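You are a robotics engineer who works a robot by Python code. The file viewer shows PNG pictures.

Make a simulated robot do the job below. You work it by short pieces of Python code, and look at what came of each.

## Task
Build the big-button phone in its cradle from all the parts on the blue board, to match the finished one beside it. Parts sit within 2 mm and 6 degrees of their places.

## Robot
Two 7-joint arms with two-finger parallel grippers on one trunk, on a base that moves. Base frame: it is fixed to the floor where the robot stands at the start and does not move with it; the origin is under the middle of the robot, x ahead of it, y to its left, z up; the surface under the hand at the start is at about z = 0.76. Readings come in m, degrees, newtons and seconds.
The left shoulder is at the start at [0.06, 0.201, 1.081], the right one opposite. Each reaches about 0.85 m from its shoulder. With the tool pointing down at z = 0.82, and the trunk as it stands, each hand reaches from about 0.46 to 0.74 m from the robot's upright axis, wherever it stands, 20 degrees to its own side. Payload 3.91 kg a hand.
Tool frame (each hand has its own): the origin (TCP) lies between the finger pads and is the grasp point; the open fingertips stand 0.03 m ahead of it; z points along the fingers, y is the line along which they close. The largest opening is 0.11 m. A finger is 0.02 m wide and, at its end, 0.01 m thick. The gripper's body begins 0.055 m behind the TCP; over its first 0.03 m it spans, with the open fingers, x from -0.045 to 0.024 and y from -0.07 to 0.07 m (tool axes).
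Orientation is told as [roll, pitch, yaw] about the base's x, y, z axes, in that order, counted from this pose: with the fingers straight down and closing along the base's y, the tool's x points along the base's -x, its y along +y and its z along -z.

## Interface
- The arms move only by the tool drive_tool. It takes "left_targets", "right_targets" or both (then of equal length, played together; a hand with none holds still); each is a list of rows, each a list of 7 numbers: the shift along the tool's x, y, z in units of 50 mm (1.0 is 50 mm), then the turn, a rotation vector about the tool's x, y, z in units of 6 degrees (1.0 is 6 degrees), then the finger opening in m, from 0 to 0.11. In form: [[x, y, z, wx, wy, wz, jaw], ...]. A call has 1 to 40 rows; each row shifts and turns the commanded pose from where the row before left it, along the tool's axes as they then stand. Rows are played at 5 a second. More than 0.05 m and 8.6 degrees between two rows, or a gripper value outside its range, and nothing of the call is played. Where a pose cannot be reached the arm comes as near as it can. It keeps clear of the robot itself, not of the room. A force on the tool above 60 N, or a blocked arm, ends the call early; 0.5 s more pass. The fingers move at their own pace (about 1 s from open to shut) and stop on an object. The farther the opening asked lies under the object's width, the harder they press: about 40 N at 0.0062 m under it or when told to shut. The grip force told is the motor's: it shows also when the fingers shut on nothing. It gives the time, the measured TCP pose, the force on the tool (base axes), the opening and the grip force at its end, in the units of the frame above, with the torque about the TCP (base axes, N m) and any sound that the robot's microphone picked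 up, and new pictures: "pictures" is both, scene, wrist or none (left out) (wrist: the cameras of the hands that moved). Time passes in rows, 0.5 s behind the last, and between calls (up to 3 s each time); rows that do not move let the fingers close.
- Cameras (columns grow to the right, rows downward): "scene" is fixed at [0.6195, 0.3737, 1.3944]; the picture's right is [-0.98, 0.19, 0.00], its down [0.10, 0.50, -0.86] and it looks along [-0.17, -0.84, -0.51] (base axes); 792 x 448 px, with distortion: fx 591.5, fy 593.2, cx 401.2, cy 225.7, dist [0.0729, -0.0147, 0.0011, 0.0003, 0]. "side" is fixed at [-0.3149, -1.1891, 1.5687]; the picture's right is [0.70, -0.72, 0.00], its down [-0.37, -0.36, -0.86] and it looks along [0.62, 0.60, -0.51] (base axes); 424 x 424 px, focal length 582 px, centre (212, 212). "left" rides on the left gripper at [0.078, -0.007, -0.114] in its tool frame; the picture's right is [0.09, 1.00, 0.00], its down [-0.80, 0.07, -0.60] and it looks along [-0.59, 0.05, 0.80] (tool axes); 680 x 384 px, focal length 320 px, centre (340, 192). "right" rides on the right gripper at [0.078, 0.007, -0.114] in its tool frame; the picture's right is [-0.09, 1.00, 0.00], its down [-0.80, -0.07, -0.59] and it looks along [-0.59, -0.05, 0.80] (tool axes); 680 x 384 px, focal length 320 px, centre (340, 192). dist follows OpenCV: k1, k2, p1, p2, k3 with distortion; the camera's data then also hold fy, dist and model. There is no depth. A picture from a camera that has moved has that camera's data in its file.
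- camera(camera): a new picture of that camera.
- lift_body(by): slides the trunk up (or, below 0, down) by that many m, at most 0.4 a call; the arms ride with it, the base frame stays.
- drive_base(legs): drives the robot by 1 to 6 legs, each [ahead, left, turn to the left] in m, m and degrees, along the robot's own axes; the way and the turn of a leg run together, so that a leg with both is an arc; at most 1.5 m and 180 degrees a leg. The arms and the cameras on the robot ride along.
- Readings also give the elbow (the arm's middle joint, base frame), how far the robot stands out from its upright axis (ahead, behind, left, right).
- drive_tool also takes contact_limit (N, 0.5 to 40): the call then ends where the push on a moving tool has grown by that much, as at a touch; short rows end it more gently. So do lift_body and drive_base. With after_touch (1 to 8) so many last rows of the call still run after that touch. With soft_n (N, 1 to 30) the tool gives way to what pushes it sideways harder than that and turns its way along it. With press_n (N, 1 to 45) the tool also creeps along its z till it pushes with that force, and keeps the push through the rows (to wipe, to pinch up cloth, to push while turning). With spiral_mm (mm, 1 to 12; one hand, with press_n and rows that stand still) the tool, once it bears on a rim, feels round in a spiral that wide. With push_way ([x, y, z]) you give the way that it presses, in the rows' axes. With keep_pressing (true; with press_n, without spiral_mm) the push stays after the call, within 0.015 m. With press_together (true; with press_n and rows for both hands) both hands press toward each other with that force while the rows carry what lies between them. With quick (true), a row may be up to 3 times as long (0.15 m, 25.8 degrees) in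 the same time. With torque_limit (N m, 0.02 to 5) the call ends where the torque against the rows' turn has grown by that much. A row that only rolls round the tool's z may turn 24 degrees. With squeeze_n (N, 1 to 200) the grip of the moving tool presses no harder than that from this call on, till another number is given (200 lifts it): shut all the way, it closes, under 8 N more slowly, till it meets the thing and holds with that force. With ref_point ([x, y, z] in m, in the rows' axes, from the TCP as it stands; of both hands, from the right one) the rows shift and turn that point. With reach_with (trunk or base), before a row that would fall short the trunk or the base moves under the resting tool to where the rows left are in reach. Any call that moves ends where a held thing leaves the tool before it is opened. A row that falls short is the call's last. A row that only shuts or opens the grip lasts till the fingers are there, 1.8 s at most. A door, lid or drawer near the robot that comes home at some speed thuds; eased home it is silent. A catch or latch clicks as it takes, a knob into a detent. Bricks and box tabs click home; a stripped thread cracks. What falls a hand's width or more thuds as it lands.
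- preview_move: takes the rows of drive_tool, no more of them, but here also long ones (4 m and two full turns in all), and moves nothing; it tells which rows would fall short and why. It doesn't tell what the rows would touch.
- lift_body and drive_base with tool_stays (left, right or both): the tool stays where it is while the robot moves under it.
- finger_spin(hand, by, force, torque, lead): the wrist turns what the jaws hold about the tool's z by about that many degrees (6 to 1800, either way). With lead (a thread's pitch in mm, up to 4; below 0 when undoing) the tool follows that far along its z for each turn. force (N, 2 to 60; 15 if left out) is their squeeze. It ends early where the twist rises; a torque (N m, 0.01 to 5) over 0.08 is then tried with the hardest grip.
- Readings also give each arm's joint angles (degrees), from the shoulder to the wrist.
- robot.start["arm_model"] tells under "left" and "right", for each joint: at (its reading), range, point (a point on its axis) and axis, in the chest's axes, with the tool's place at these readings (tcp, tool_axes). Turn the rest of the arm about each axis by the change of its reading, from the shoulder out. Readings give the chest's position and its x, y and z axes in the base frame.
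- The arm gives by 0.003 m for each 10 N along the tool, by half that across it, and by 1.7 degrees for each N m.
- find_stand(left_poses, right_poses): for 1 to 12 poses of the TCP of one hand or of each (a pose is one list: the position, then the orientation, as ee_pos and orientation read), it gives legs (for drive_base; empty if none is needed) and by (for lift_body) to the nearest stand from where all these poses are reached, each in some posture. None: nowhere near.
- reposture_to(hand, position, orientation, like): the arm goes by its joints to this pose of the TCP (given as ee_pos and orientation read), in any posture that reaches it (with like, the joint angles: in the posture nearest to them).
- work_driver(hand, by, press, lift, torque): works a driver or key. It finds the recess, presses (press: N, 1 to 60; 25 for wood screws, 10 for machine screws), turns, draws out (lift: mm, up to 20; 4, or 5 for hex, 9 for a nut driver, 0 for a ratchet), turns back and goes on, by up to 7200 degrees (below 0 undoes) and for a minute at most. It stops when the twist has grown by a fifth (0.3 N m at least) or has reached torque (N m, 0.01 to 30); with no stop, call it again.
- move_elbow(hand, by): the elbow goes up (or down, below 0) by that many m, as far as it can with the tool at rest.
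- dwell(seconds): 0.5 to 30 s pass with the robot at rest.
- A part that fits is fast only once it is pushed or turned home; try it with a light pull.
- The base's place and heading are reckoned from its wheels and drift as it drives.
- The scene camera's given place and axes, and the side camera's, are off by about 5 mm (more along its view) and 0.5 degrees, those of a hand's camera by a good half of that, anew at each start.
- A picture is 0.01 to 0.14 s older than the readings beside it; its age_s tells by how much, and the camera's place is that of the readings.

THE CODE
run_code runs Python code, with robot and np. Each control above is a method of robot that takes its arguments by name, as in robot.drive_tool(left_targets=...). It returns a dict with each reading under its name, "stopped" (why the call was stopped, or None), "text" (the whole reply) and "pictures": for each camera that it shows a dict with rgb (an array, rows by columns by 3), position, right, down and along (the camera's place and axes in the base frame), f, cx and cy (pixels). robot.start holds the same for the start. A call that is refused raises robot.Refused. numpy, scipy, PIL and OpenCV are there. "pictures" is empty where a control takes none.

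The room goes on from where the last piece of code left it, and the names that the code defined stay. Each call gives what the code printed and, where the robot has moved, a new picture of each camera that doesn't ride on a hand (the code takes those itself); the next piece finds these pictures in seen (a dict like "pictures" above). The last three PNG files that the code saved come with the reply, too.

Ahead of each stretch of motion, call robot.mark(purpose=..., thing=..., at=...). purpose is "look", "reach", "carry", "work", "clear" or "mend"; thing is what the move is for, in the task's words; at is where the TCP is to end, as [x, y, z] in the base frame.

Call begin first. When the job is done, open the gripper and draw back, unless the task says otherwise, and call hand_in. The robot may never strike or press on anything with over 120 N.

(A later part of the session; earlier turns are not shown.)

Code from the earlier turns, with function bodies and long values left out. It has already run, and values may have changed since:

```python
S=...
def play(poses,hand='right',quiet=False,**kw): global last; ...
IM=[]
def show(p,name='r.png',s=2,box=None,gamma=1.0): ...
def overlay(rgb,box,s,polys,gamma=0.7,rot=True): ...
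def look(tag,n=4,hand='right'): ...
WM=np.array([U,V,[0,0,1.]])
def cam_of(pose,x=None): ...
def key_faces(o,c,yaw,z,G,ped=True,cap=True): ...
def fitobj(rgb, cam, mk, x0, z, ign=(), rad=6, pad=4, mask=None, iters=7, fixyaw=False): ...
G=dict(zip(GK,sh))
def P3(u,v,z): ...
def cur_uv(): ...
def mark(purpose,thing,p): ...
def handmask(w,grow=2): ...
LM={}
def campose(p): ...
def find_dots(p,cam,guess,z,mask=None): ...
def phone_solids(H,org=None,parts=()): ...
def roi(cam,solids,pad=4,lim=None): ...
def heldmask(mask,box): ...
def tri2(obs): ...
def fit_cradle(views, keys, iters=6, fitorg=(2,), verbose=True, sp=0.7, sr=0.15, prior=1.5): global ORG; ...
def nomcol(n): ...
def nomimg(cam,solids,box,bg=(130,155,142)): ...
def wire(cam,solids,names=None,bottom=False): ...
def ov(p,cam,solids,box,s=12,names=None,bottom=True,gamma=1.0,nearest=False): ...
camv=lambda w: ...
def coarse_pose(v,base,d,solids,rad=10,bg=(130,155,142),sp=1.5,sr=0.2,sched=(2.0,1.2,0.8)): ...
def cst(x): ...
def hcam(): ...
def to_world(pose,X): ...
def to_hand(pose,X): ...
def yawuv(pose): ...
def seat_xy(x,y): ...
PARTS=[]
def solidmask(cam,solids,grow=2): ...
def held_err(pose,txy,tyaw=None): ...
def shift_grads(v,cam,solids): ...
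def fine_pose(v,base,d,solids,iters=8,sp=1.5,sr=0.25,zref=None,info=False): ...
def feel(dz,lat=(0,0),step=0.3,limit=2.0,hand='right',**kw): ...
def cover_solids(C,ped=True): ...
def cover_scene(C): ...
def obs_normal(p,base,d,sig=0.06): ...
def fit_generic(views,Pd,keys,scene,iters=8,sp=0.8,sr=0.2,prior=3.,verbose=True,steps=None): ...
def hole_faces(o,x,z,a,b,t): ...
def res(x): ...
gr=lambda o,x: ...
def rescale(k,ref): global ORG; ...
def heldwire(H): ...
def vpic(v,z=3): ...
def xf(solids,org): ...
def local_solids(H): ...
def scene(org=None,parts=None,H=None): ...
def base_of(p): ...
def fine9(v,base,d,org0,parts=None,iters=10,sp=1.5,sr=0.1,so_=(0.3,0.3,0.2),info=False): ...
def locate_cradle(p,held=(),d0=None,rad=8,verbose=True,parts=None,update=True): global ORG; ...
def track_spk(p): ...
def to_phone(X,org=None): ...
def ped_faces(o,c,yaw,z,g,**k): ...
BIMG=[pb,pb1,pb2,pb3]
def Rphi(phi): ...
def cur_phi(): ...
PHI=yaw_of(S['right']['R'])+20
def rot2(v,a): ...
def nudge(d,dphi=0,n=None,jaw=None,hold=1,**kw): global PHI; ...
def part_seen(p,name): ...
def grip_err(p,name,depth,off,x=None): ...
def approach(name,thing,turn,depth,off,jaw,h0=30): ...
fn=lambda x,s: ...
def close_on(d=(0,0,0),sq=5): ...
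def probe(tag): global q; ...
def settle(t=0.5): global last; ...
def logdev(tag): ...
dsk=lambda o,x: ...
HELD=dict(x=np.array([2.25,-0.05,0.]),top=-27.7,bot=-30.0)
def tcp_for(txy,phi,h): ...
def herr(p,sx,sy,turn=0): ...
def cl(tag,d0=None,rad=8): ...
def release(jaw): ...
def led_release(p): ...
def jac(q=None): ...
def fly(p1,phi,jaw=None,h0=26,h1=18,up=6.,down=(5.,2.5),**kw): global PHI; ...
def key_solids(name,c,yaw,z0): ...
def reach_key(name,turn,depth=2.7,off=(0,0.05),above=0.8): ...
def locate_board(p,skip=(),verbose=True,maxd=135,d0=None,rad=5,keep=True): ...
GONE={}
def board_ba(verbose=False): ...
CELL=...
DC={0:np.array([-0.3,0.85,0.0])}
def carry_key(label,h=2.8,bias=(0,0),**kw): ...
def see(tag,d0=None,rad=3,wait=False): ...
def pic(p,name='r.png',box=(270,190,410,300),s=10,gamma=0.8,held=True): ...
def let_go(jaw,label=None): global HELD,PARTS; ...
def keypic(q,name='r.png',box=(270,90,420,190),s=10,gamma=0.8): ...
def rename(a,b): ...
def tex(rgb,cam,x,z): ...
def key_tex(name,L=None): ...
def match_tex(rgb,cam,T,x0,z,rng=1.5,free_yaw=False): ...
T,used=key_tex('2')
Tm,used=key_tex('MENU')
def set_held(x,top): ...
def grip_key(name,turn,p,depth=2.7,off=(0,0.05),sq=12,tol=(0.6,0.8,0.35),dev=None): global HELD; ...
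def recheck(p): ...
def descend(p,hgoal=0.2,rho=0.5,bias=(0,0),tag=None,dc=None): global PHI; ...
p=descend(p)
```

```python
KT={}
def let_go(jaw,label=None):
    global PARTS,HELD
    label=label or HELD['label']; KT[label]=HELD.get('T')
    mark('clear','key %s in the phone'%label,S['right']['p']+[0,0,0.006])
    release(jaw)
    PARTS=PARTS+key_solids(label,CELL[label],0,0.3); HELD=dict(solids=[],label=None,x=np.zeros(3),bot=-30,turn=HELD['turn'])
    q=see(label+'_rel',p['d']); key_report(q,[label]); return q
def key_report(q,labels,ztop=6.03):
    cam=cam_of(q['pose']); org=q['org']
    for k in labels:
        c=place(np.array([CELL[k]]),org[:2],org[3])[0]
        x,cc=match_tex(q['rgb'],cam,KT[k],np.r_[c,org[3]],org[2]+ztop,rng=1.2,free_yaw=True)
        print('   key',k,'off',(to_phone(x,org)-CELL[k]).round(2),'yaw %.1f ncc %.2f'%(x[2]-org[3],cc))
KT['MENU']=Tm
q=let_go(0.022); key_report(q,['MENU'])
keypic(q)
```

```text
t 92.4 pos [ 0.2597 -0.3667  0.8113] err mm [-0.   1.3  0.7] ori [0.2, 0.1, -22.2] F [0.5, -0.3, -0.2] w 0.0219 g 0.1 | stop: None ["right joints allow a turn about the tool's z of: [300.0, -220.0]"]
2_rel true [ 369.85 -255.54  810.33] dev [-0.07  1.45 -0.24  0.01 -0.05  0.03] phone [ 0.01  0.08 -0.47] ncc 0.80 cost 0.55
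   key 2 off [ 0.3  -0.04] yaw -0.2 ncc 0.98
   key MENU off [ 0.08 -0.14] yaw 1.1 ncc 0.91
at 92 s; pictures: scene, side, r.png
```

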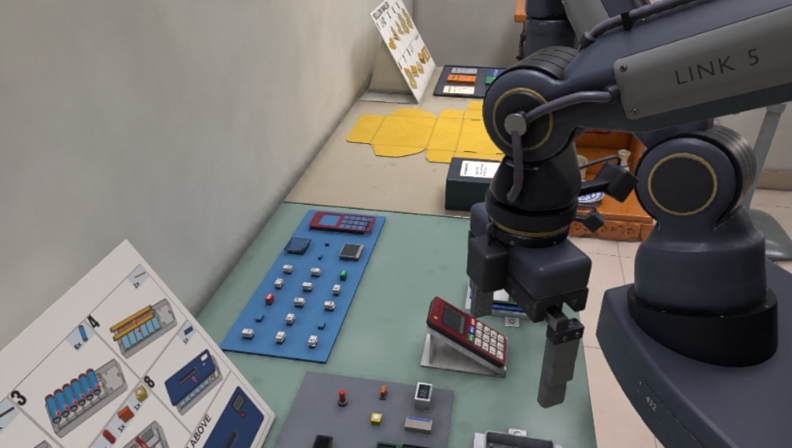

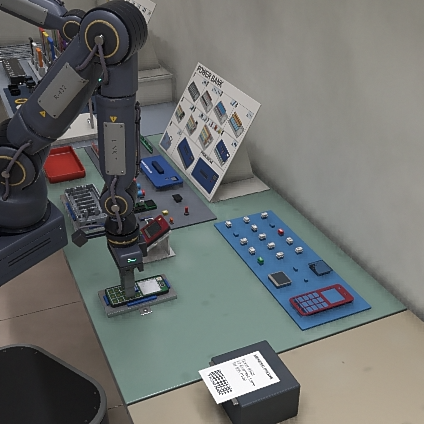

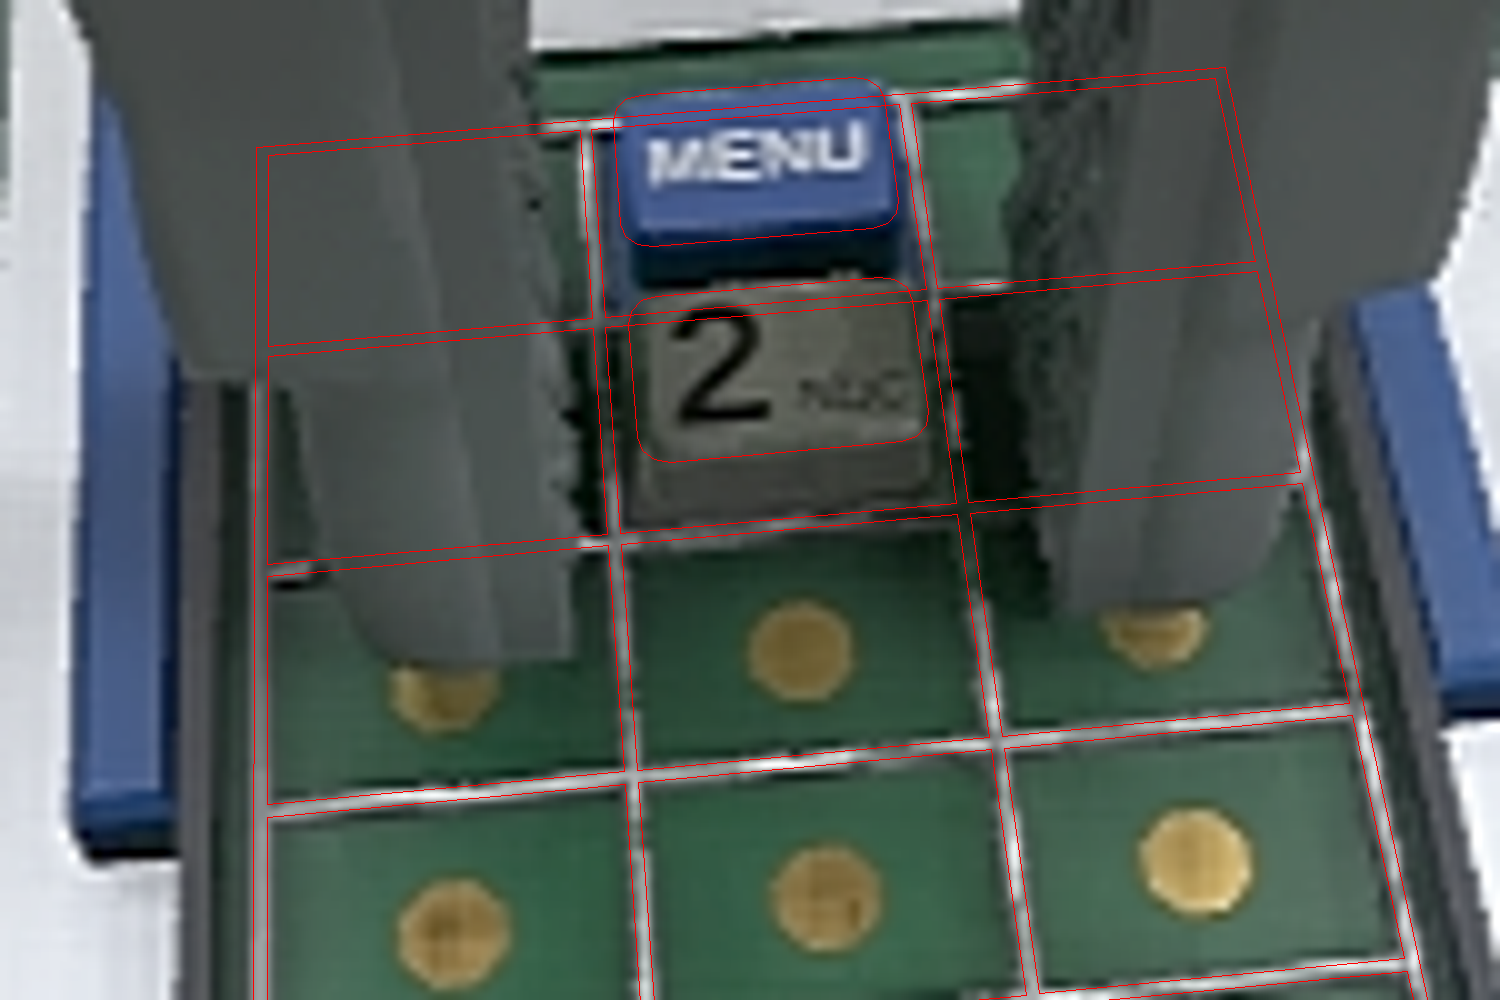

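```python
p,e=reach_key('5',0,depth=2.8,off=(3.4,0.05),above=0.5)
show(p,'r.png',s=2,box=(0,0,680,300))
print({k:round(v,1) for k,v in p['yaws'].items()})
```

```text
t 96.4 pos [ 0.6339 -0.4231  0.8059] err mm [-0.4  1.4 -0.3] ori [0.1, -0.2, -111.5] F [0.0, 0.3, 0.1] w 0.0219 g 0.2 | stop: None ["right joints allow a turn about the tool's z of: [120.0, -280.0]"]
5_at true [ 740.93 -181.85  805.49] dev [-0.33  0.07 -0.67  0.17  0.02 -0.01] n 7 rms 0.59  
to go [ 0.55  0.58 -0.03] seen dyaw -0.18
{'*': np.float64(89.1), '5': np.float64(-91.8), 'END': np.float64(-1.4), '8': np.float64(-1.4), 'pMENU': np.float64(-1.3), '3': np.float64(88.5), 'p2': np.float64(-1.3)}
at 96 s; pictures: scene, side, r.png
```

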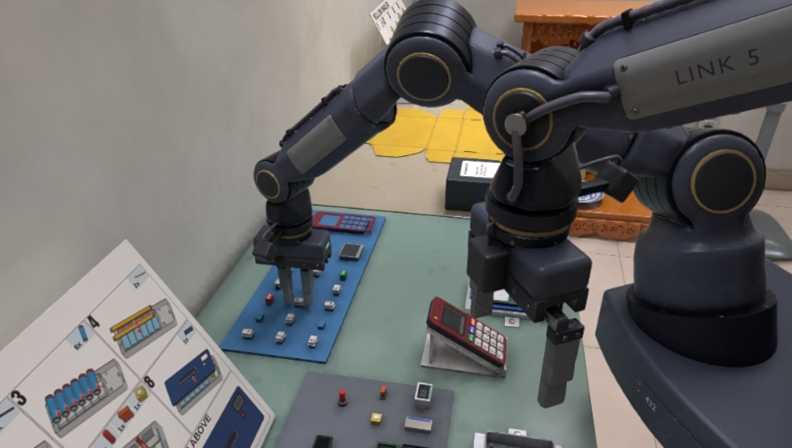

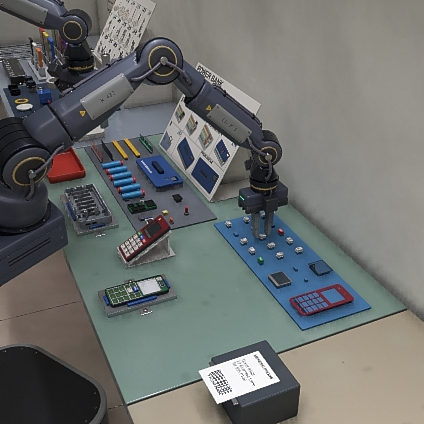

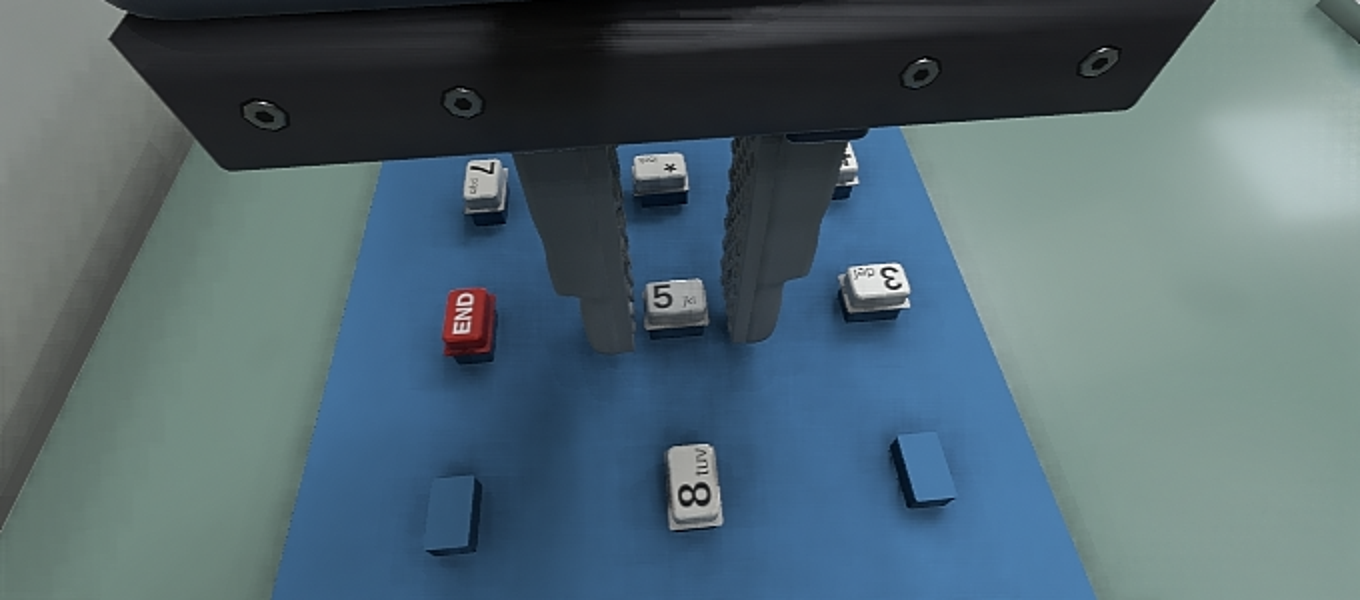

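```python
cam=cam_of(p['pose'])
for k in p['obs']: print(k,(cam.back(p['obs'][k],LM[k]['z'])[:2]-LM[k]['x'][:2]).round(2),LM[k]['n'])
```

```text
* [-0.04 -0.04] 1
5 [-0.24 -0.16] 1
END [0.05 0.2 ] 1
8 [0.02 0.04] 1
pMENU [0. 0.] 1
3 [ 0.09 -0.02] 1
p2 [0. 0.] 1
at 96 s; pictures: none, as the robot has not moved
```

```python
board_ba()
q=grip_key('5',0,p,depth=2.8,off=(3.4,0.05),tol=(0.5,0.8,0.4))
overlay(q['rgb'],(300,110,390,170),10,heldwire(HELD),0.7).save('r.png')
```

```text
t 97.9 pos [ 0.6352 -0.4237  0.8067] err mm [-0.1  0.3  0.5] ori [-0.2, -0.1, -111.5] F [0.1, 0.3, -0.1] w 0.014 g 12.1 | stop: None ["right joints allow a turn about the tool's z of: [120.0, -280.0]"]
5_held true [ 741.99 -181.53  806.21] dev [-0.04 -0.37 -0.03 -0.01  0.13 -0.06] n 5 rms 0.17  
in hand: map [  2.97  -0.13 -27.95] label [ 3.69 -0.23  0.  ] ncc 0.94 fit [ 3.57 -0.38  0.  ] depth 2.05 yaw before -0.01
at 98 s; pictures: scene, side, r.png
```

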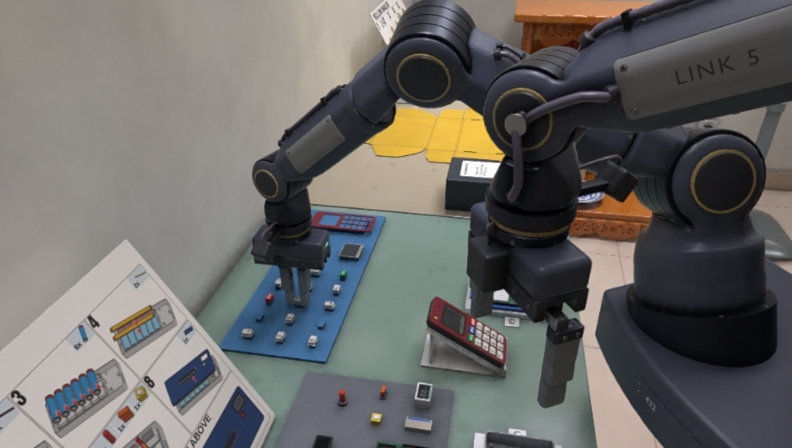

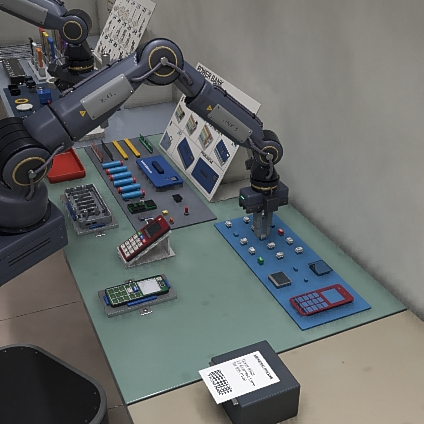

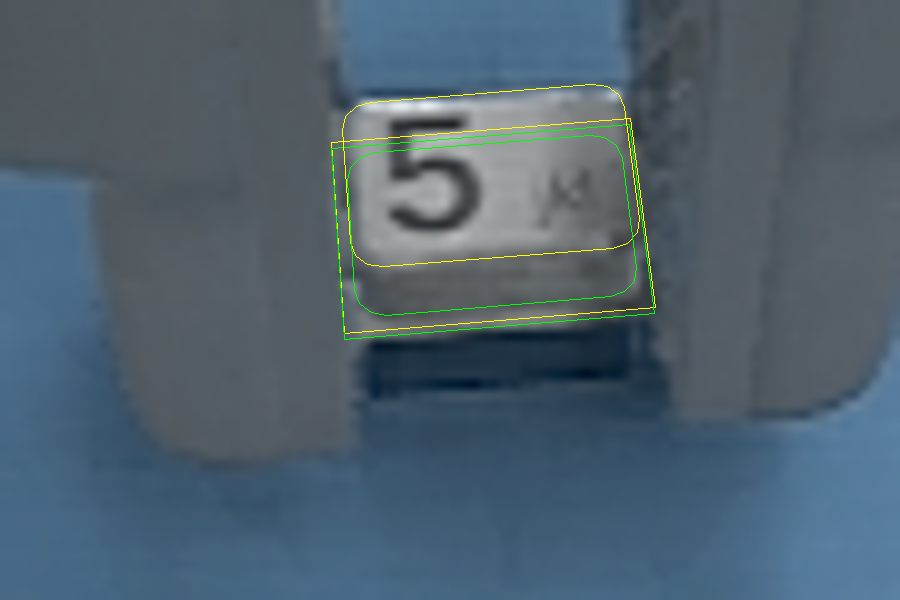

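```python
def key_tex(name,L=None):
    L=L or LM.get(name) or GONE[name]; T=0; used=[]
    for im in BIMG:
        if name in im.get('obs',{}) and 'pose' in im:
            cam=cam_of(im['pose']); c=cam.back(im['obs'][name],L['z']); dist=np.linalg.norm(cam.o-c); el=(cam.o[2]-c[2])/dist
            w=(el**2)/(dist/160)**4
            T=T+w*tex(im['rgb'],cam,np.r_[0.3*c[:2]+0.7*L['x'][:2],L['x'][2]],L['z']); used.append((im['tag'],round(w,2)))
    return T/np.sqrt((T*T).sum()),used
def fuse(A,B,xm):
    # A,B: key top in the hand before and after the settling; xm: x seen at B's height
    k=(78+B[0])/(114-B[2]); r=lambda x,z:x+k*z; rm=r(xm,B[2]); ts=np.linspace(0,1,51)
    C=A[None]+ts[:,None]*(B-A)[None]; w=np.exp(-0.5*((r(C[:,0],C[:,2])-rm)/0.17)**2)+1e-9; w[[0,-1]]*=12
    t=(w*ts).sum()/w.sum(); c=A+t*(B-A); res=rm-r(c[0],c[2])
    z=c[2]+0.25*res; x=c[0]+0.55*res
    return x,z,t,res
def grip_key(name,turn,p,depth=2.7,off=(0,0.05),sq=12,tol=(0.6,0.8,0.35)):
    global HELD
    board_ba()
    L=LM[name]; e=grip_err(p,name,depth,off,L['x']); eh=rot2(e[:2],-PHI)
    if abs(eh[0])<tol[0] and abs(eh[1])<tol[1] and abs(e[2])<tol[2]: e=np.zeros(3)
    T,_=key_tex(name); X=np.r_[L['x'][:2],L['z']]; A=to_hand(p['pose'],X-e)
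    r=close_on(e,sq=sq)
    q=look(name+'_held'); locate_board(q,skip=(name,),d0=p['d'],rad=2)
    B=to_hand(q['pose'],X); ky=-turn
    x,c=match_tex(q['rgb'],hcam(),T,[B[0],0.1,ky],B[2])
    xf_,it=fitobj(q['rgb'],hcam(),lambda o,x:key_faces(o,x,x[2],B[2],G,ped=False),[x[0],0.1,ky],B[2],('ct*',),rad=0,pad=3,mask=handmask(q['w'],0),fixyaw=True)
    xm=0.7*x[0]+0.3*xf_[0] if abs(x[0]-xf_[0])<0.4 else x[0]
    xx,z,t,res=fuse(A,B,xm)
    print('in hand: before',A.round(2),'after',B.round(2),'label',x.round(2),'ncc %.2f'%c,'fit',xf_.round(2),'-> x %.2f depth %.2f t %.2f res %.2f'%(xx,30+z,t,res),'yaw before',round((L['x'][2]-yawuv(q['pose'])-ky+180)%360-180,2))
    HELD=dict(name=name,turn=turn,img=q,T=T); set_held([xx,0.1,ky],z)
    GONE[name]=LM.pop(name); LM['p'+name]=dict(kind='ped',x=np.r_[L['x'][:2],np.round((L['x'][2]+1.3)/90)*90-1.3],z=L['z']-G['h'],n=0)
    return q
HELD['T'],_=key_tex('5'); set_held([3.27,0.1,0],-27.45); recheck(q)
DC[0]=np.array([-0.15,1.8,-0.1])
p=carry_key('5'); recheck(p)
pic(p,'r.png',box=(290,100,400,175),s=12,gamma=0.6)
```

```text
label in hand [ 3.38 -0.2   0.  ] ncc 0.94 model [3.27 0.1  0.  ]
t 101.8 pos [ 0.2469 -0.3626  0.8157] err mm [-1.4  0.6  1.9] ori [0.3, 0.1, -21.8] F [0.7, -0.1, -1.2] w 0.014 g 12.0 | stop: None ["right joints allow a turn about the tool's z of: [300.0, -220.0]"]
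5_pre true [ 357.75 -255.29  814.27] dev [ 0.22  1.14  0.51 -0.06  0.13  0.06] phone [ 0.19  0.06 -0.42] ncc 0.84 cost 0.60
   to go (u,v), height, dyaw [-0.06  0.69  3.39  0.25]
   label in hand [ 3.4  -0.21  0.  ] ncc 0.95 model [3.27 0.1  0.  ]
at 102 s; pictures: scene, side, r.png
```

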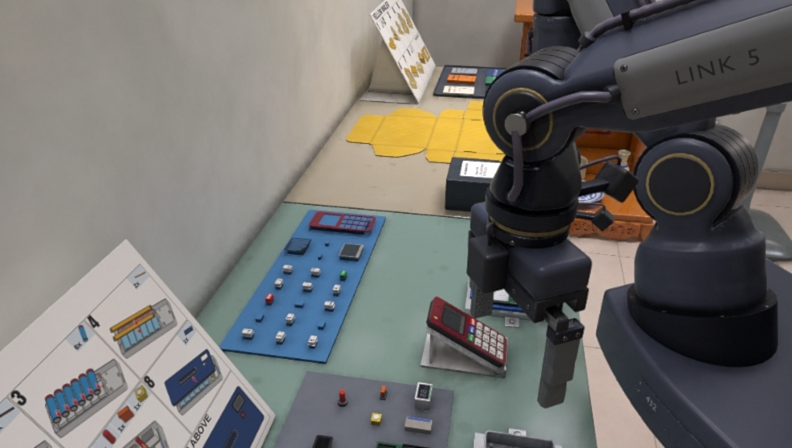

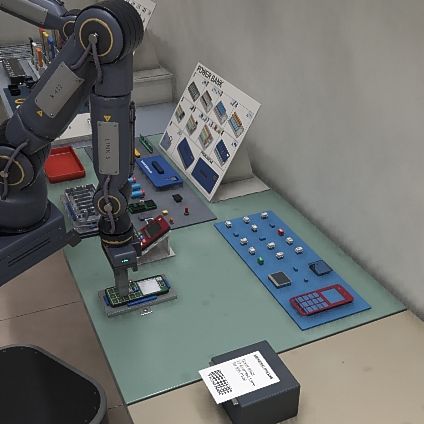

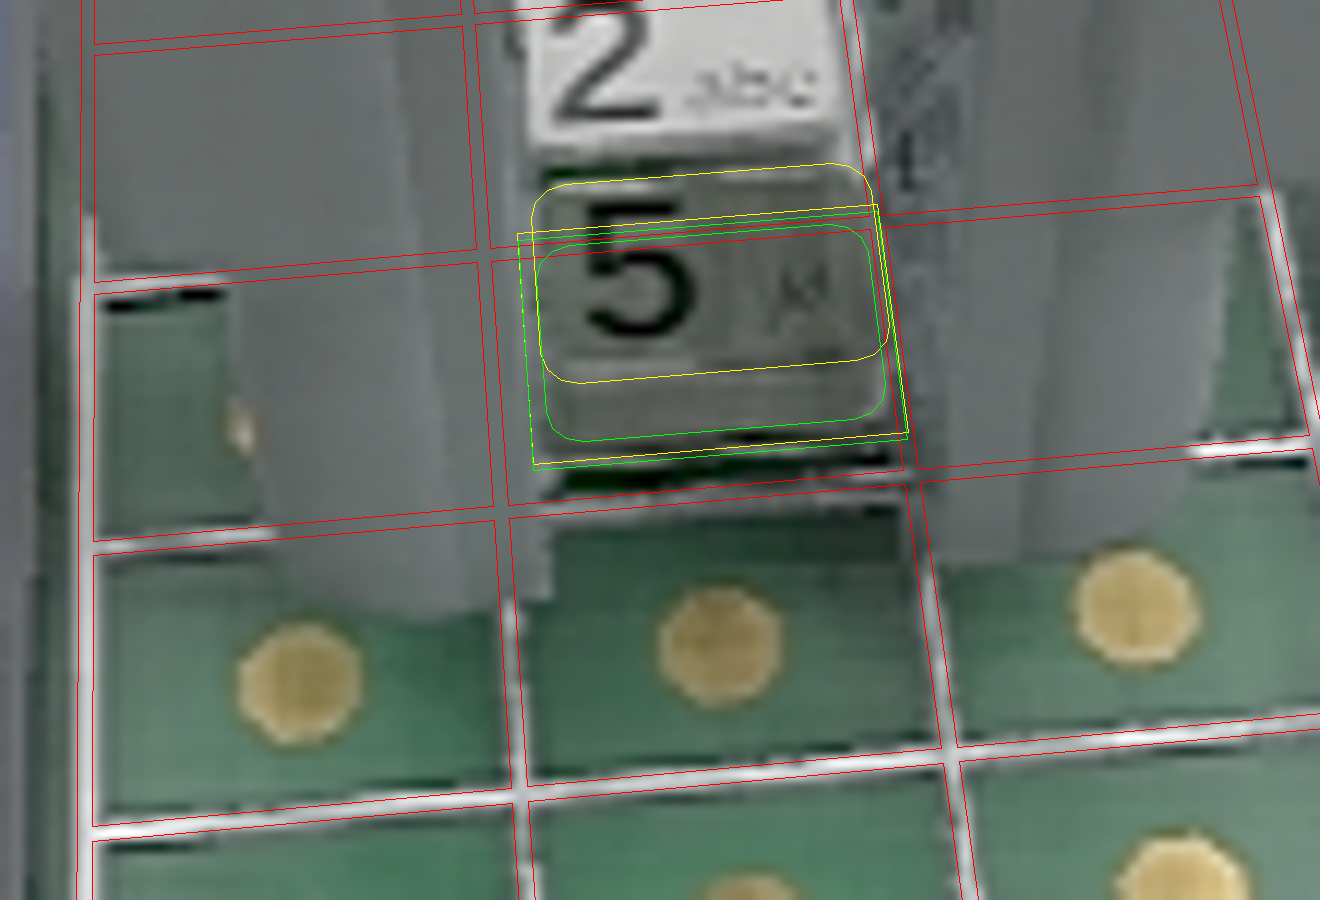

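```python
p=descend(p,hgoal=0.3,rho=0.8,bias=(-0.07,0.07)); recheck(p)
pic(p,'r.png',box=(290,100,400,175),s=12,gamma=0.6)
```

```text
t 102.7 pos [ 0.2467 -0.3613  0.8118] err mm [-1.7  1.3  1. ] ori [0.3, 0.1, -21.9] F [-0.2, 1.0, 0.2] w 0.014 g 12.5 | stop: None ["right joints allow a turn about the tool's z of: [300.0, -220.0]"]
5_dn true [ 357.94 -254.78  810.94] dev [0.47 1.03 0.15 0.   0.16 0.06] phone [ 0.44  0.04 -0.48] ncc 0.82 cost 0.57
   to go (u,v), height, dyaw [0.03 0.07 0.06 0.28]
   label in hand [ 3.42 -0.18  0.  ] ncc 0.95 model [3.27 0.1  0.  ]
at 103 s; pictures: scene, side, r.png
```

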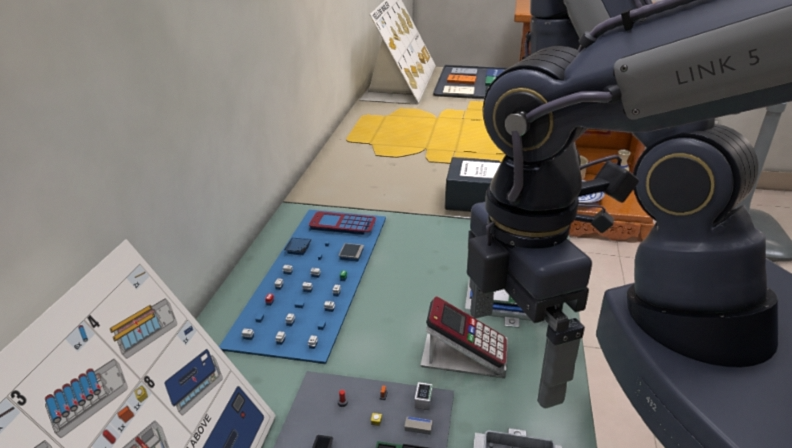

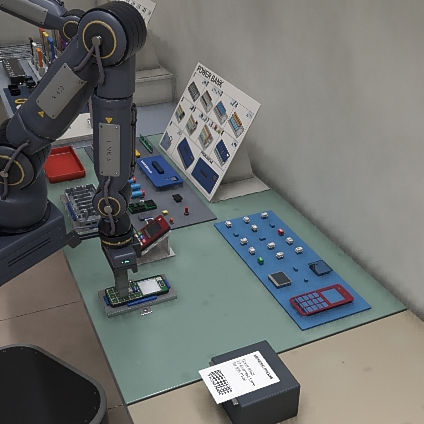

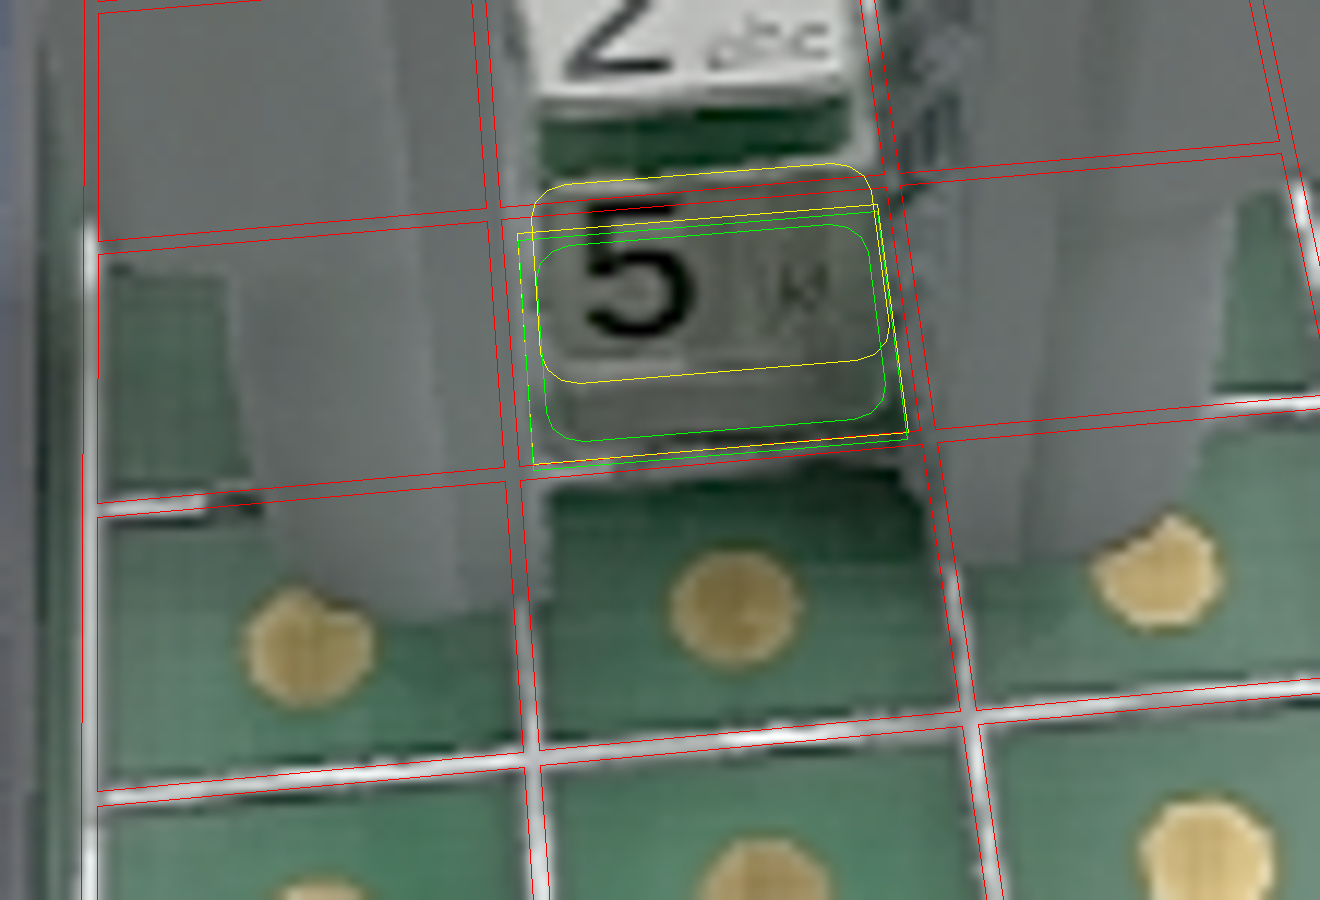

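```python
q=let_go(0.022); key_report(q,['2','MENU'])
keypic(q,'r.png',s=8)
p,e=reach_key('8',0,depth=2.8,off=(3.4,0.05),above=0.2)
show(p,'r2.png',s=2,box=(0,0,680,300))
```

```text
t 103.5 pos [ 0.2468 -0.3608  0.812 ] err mm [-1.6  1.8  1.2] ori [0.3, 0.2, -21.9] F [0.6, -1.0, 0.1] w 0.0219 g 0.0 | stop: None ["right joints allow a turn about the tool's z of: [300.0, -220.0]"]
5_rel true [ 358.05 -254.3   811.19] dev [ 0.59  1.5   0.4  -0.04  0.06  0.03] phone [ 0.56  0.04 -0.5 ] ncc 0.83 cost 0.59
   key 5 off [ 0.12 -0.11] yaw -0.4 ncc 0.96
   key 2 off [ 0.39 -0.08] yaw 0.3 ncc 0.97
   key MENU off [ 0.05 -0.19] yaw 0.5 ncc 0.92
t 107.0 pos [ 0.6463 -0.3851  0.8072] err mm [0.4 0.6 1.3] ori [0.2, 0.1, -21.5] F [-0.7, 0.1, 0.3] w 0.0219 g 0.0 | stop: None ["right joints allow a turn about the tool's z of: [200.0, -200.0]"]
8_at true [ 739.56 -142.02  806.11] dev [ 0.65 -0.49  0.25  0.08 -0.05  0.13] n 8 rms 0.44 dropped ['p2']
to go [-0.18  1.43 -0.64] seen dyaw -0.04
at 107 s; pictures: scene, side, r.png, r2.png
```

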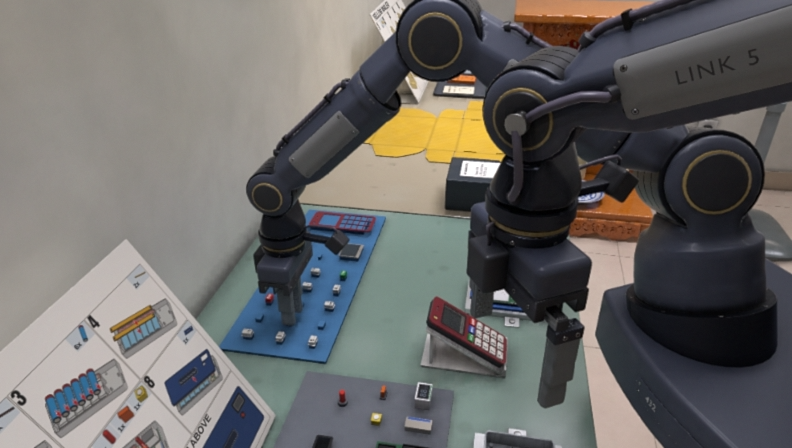

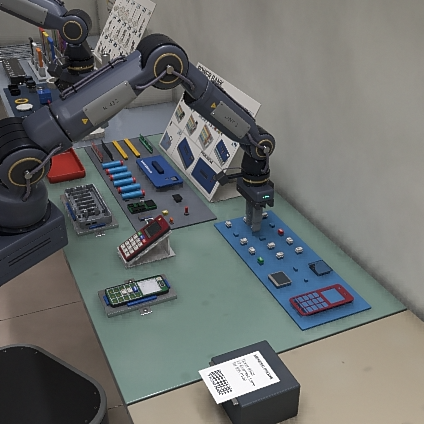

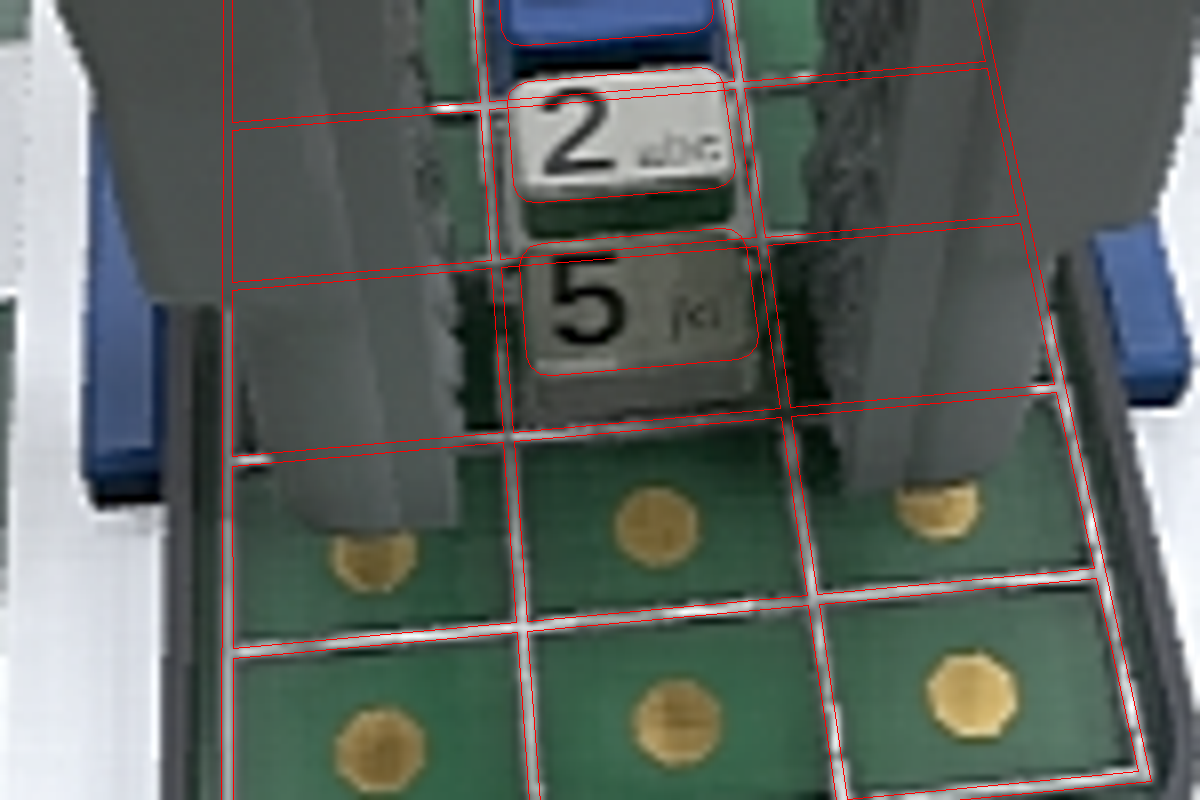

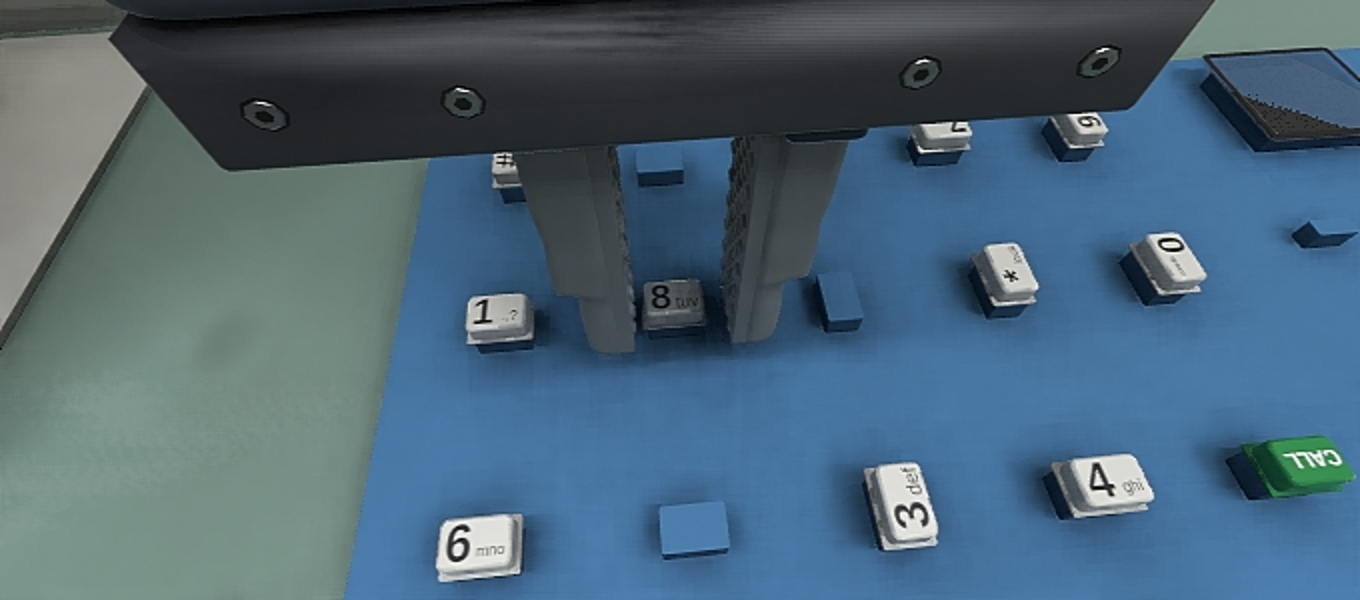

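```python
cam=cam_of(p['pose'])
print({k:(cam.back(p['obs'][k],LM[k]['z'])[:2]-LM[k]['x'][:2]).round(2).tolist() for k in p['obs']})
DEVB=np.array([0.3,0.3,-0.2])
q=grip_key('8',0,p,depth=2.8,off=(3.4,0.05),tol=(0.5,0.8,0.4))
overlay(q['rgb'],(300,110,390,170),10,heldwire(HELD),0.7).save('r.png')
```

```text
{'0': [-0.06, 0.01], '*': [-0.01, -0.01], '8': [0.03, 0.2], '4': [0.05, -0.05], '1': [-0.03, 0.12], '6': [0.07, -0.11], '3': [-0.05, 0.01], 'p5': [0.0, 0.0]}
t 108.5 pos [ 0.6465 -0.3848  0.8068] err mm [ 0.4 -0.4  1.5] ori [-0.2, 0.1, -21.5] F [-1.0, 0.1, -0.2] w 0.0143 g 10.5 | stop: None ["right joints allow a turn about the tool's z of: [200.0, -200.0]"]
8_held true [ 739.79 -140.14  805.81] dev [1.12 0.13 0.56 0.06 0.01 0.16] n 7 rms 0.11 dropped ['p2']
in hand: before [  3.4    0.05 -27.2 ] after [  3.01  -0.4  -27.54] label [3.98 0.06 0.  ] ncc 0.96 fit [3.81 0.15 0.  ] -> x 3.58 depth 2.88 t 0.04 res 0.36 yaw before -0.1
at 109 s; pictures: scene, side, r.png
```

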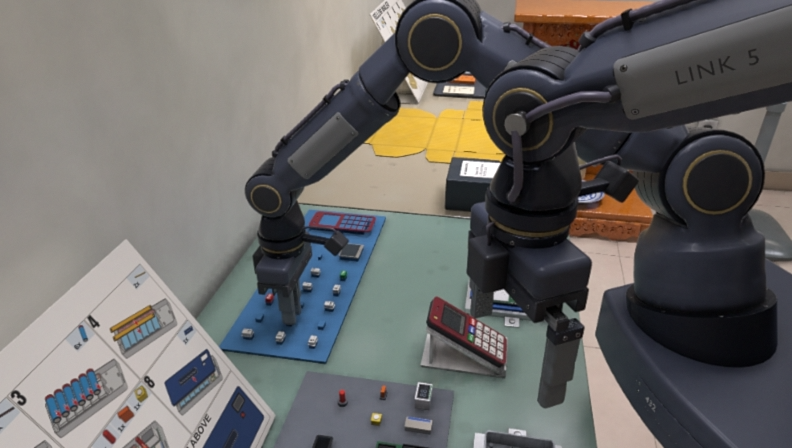

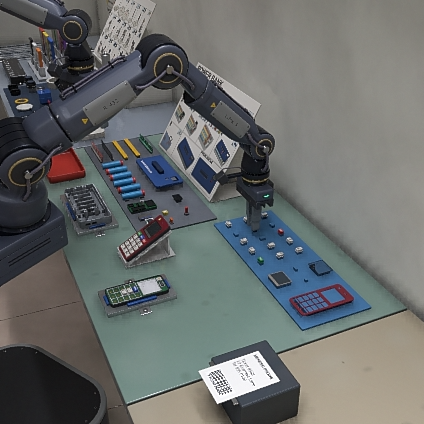

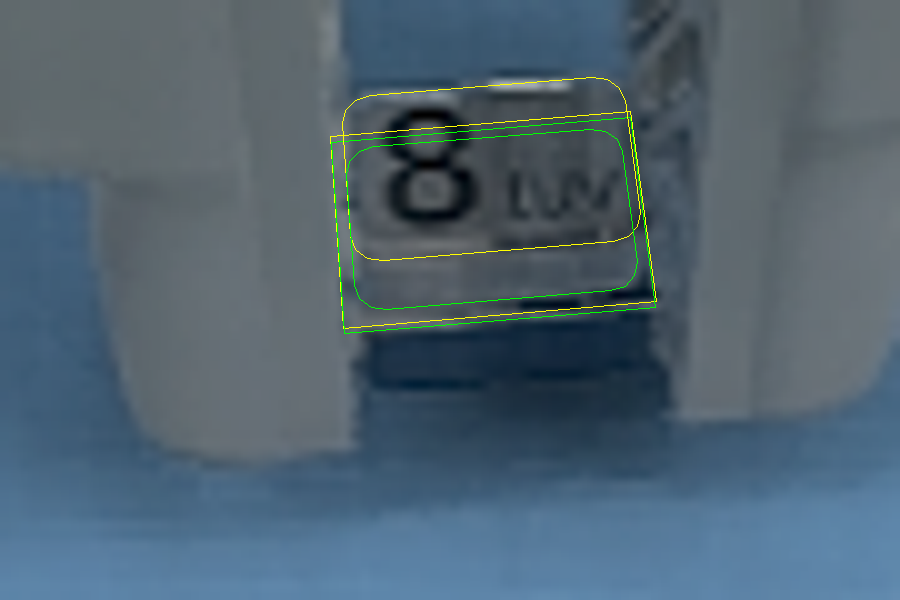

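```python
def recheck(p):
    x,c=match_tex(p['rgb'],hcam(),HELD['T'],HELD['x'],HELD['top'],rng=0.9,free_yaw=True); print('   label in hand',x.round(2),'ncc %.2f'%c,'model',HELD['x'].round(2)); return x,c
DC[0]=np.array([0.1,1.6,0.1])
p=carry_key('8'); recheck(p)
pic(p,'r.png',box=(290,100,400,175),s=12,gamma=0.6)
```

```text
t 112.0 pos [ 0.2358 -0.3572  0.8149] err mm [-0.9  1.3  1.7] ori [-0.1, 0.0, -21.5] F [-0.8, 0.1, -1.0] w 0.0143 g 10.9 | stop: None ["right joints allow a turn about the tool's z of: [300.0, -210.0]"]
8_pre true [ 345.94 -253.68  813.6 ] dev [ 0.92  2.21  0.37 -0.06  0.23 -0.03] phone [ 0.62  0.05 -0.5 ] ncc 0.85 cost 0.59
   to go (u,v), height, dyaw [-0.59 -0.46  3.05 -0.12]
   label in hand [3.74 0.07 0.52] ncc 0.97 model [3.58 0.1  0.  ]
at 112 s; pictures: scene, side, r.png
```

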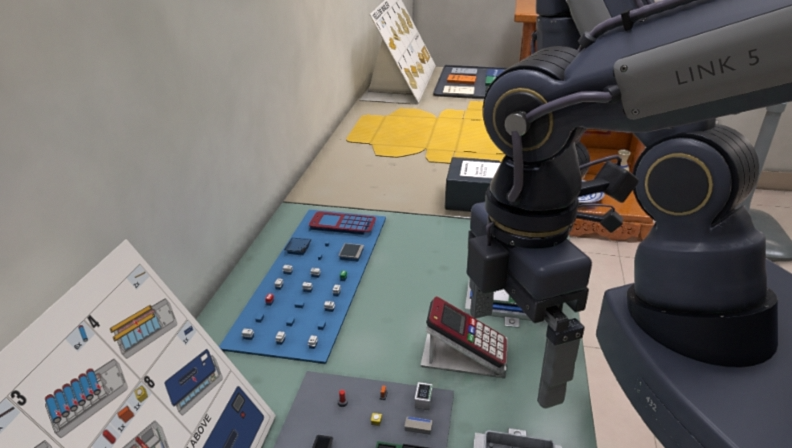

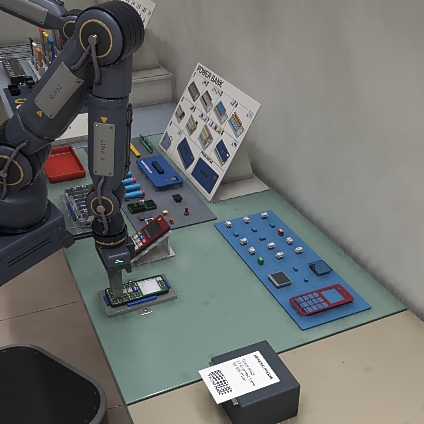

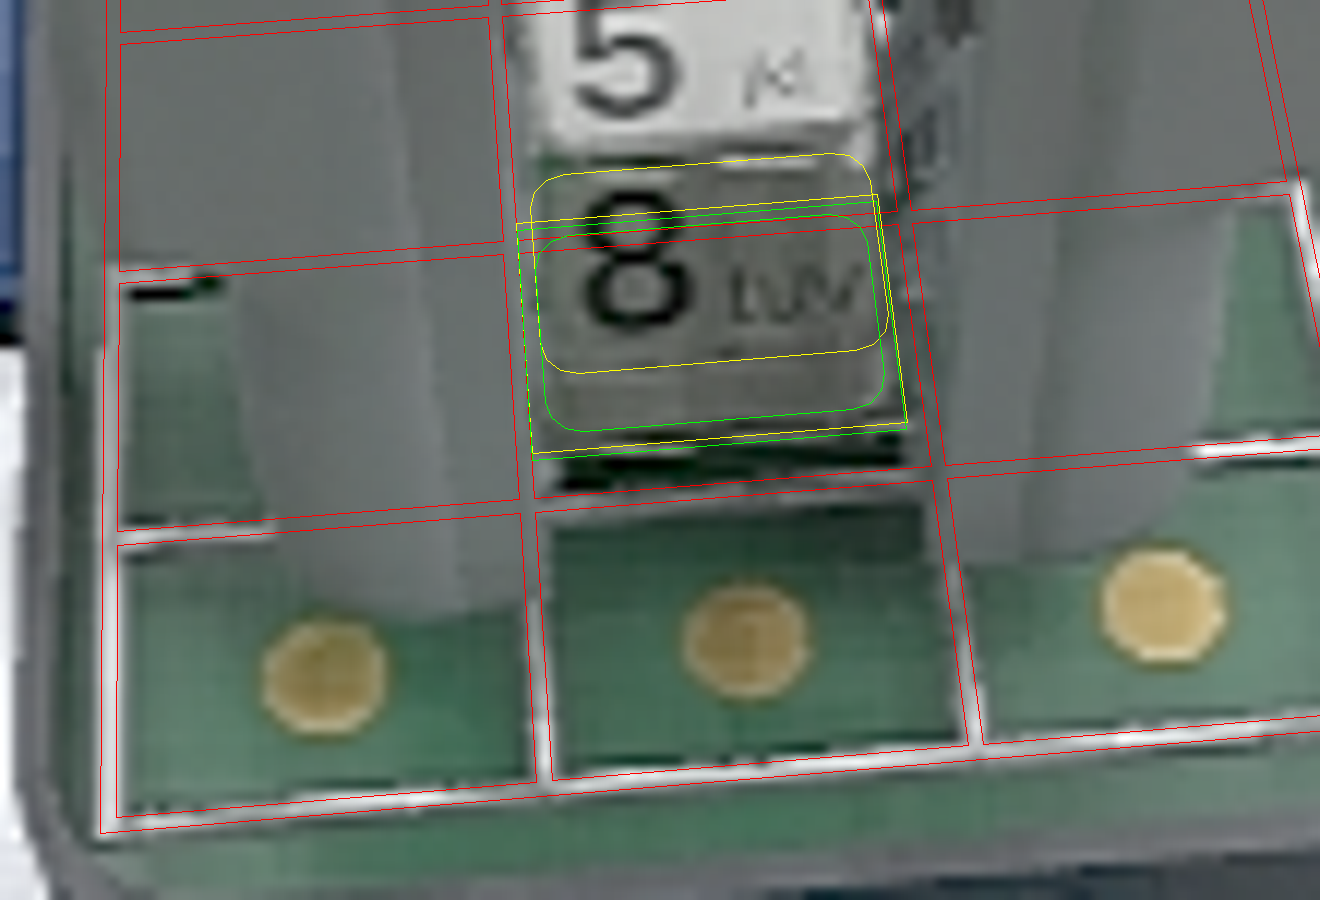

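```python
p=descend(p,hgoal=0.3,rho=0.85,bias=(-0.18,0.0)); recheck(p)
pic(p,'r.png',box=(290,100,400,175),s=10,gamma=0.6)
```

```text
t 112.8 pos [ 0.2367 -0.3568  0.8137] err mm [0.7 1.8 3.2] ori [-0.1, 0.0, -21.5] F [0.1, 0.0, 1.6] w 0.0143 g 11.2 | stop: None ["right joints allow a turn about the tool's z of: [300.0, -210.0]"]
8_dn true [ 345.35 -254.02  811.51] dev [ 0.98  2.23  0.98 -0.08  0.22  0.06] phone [ 0.57  0.07 -0.42] ncc 0.87 cost 0.56
   to go (u,v), height, dyaw [-0.04 -0.11  0.96 -0.08]
   label in hand [3.73 0.06 0.3 ] ncc 0.97 model [3.58 0.1  0.  ]
at 113 s; pictures: scene, side, r.png
```

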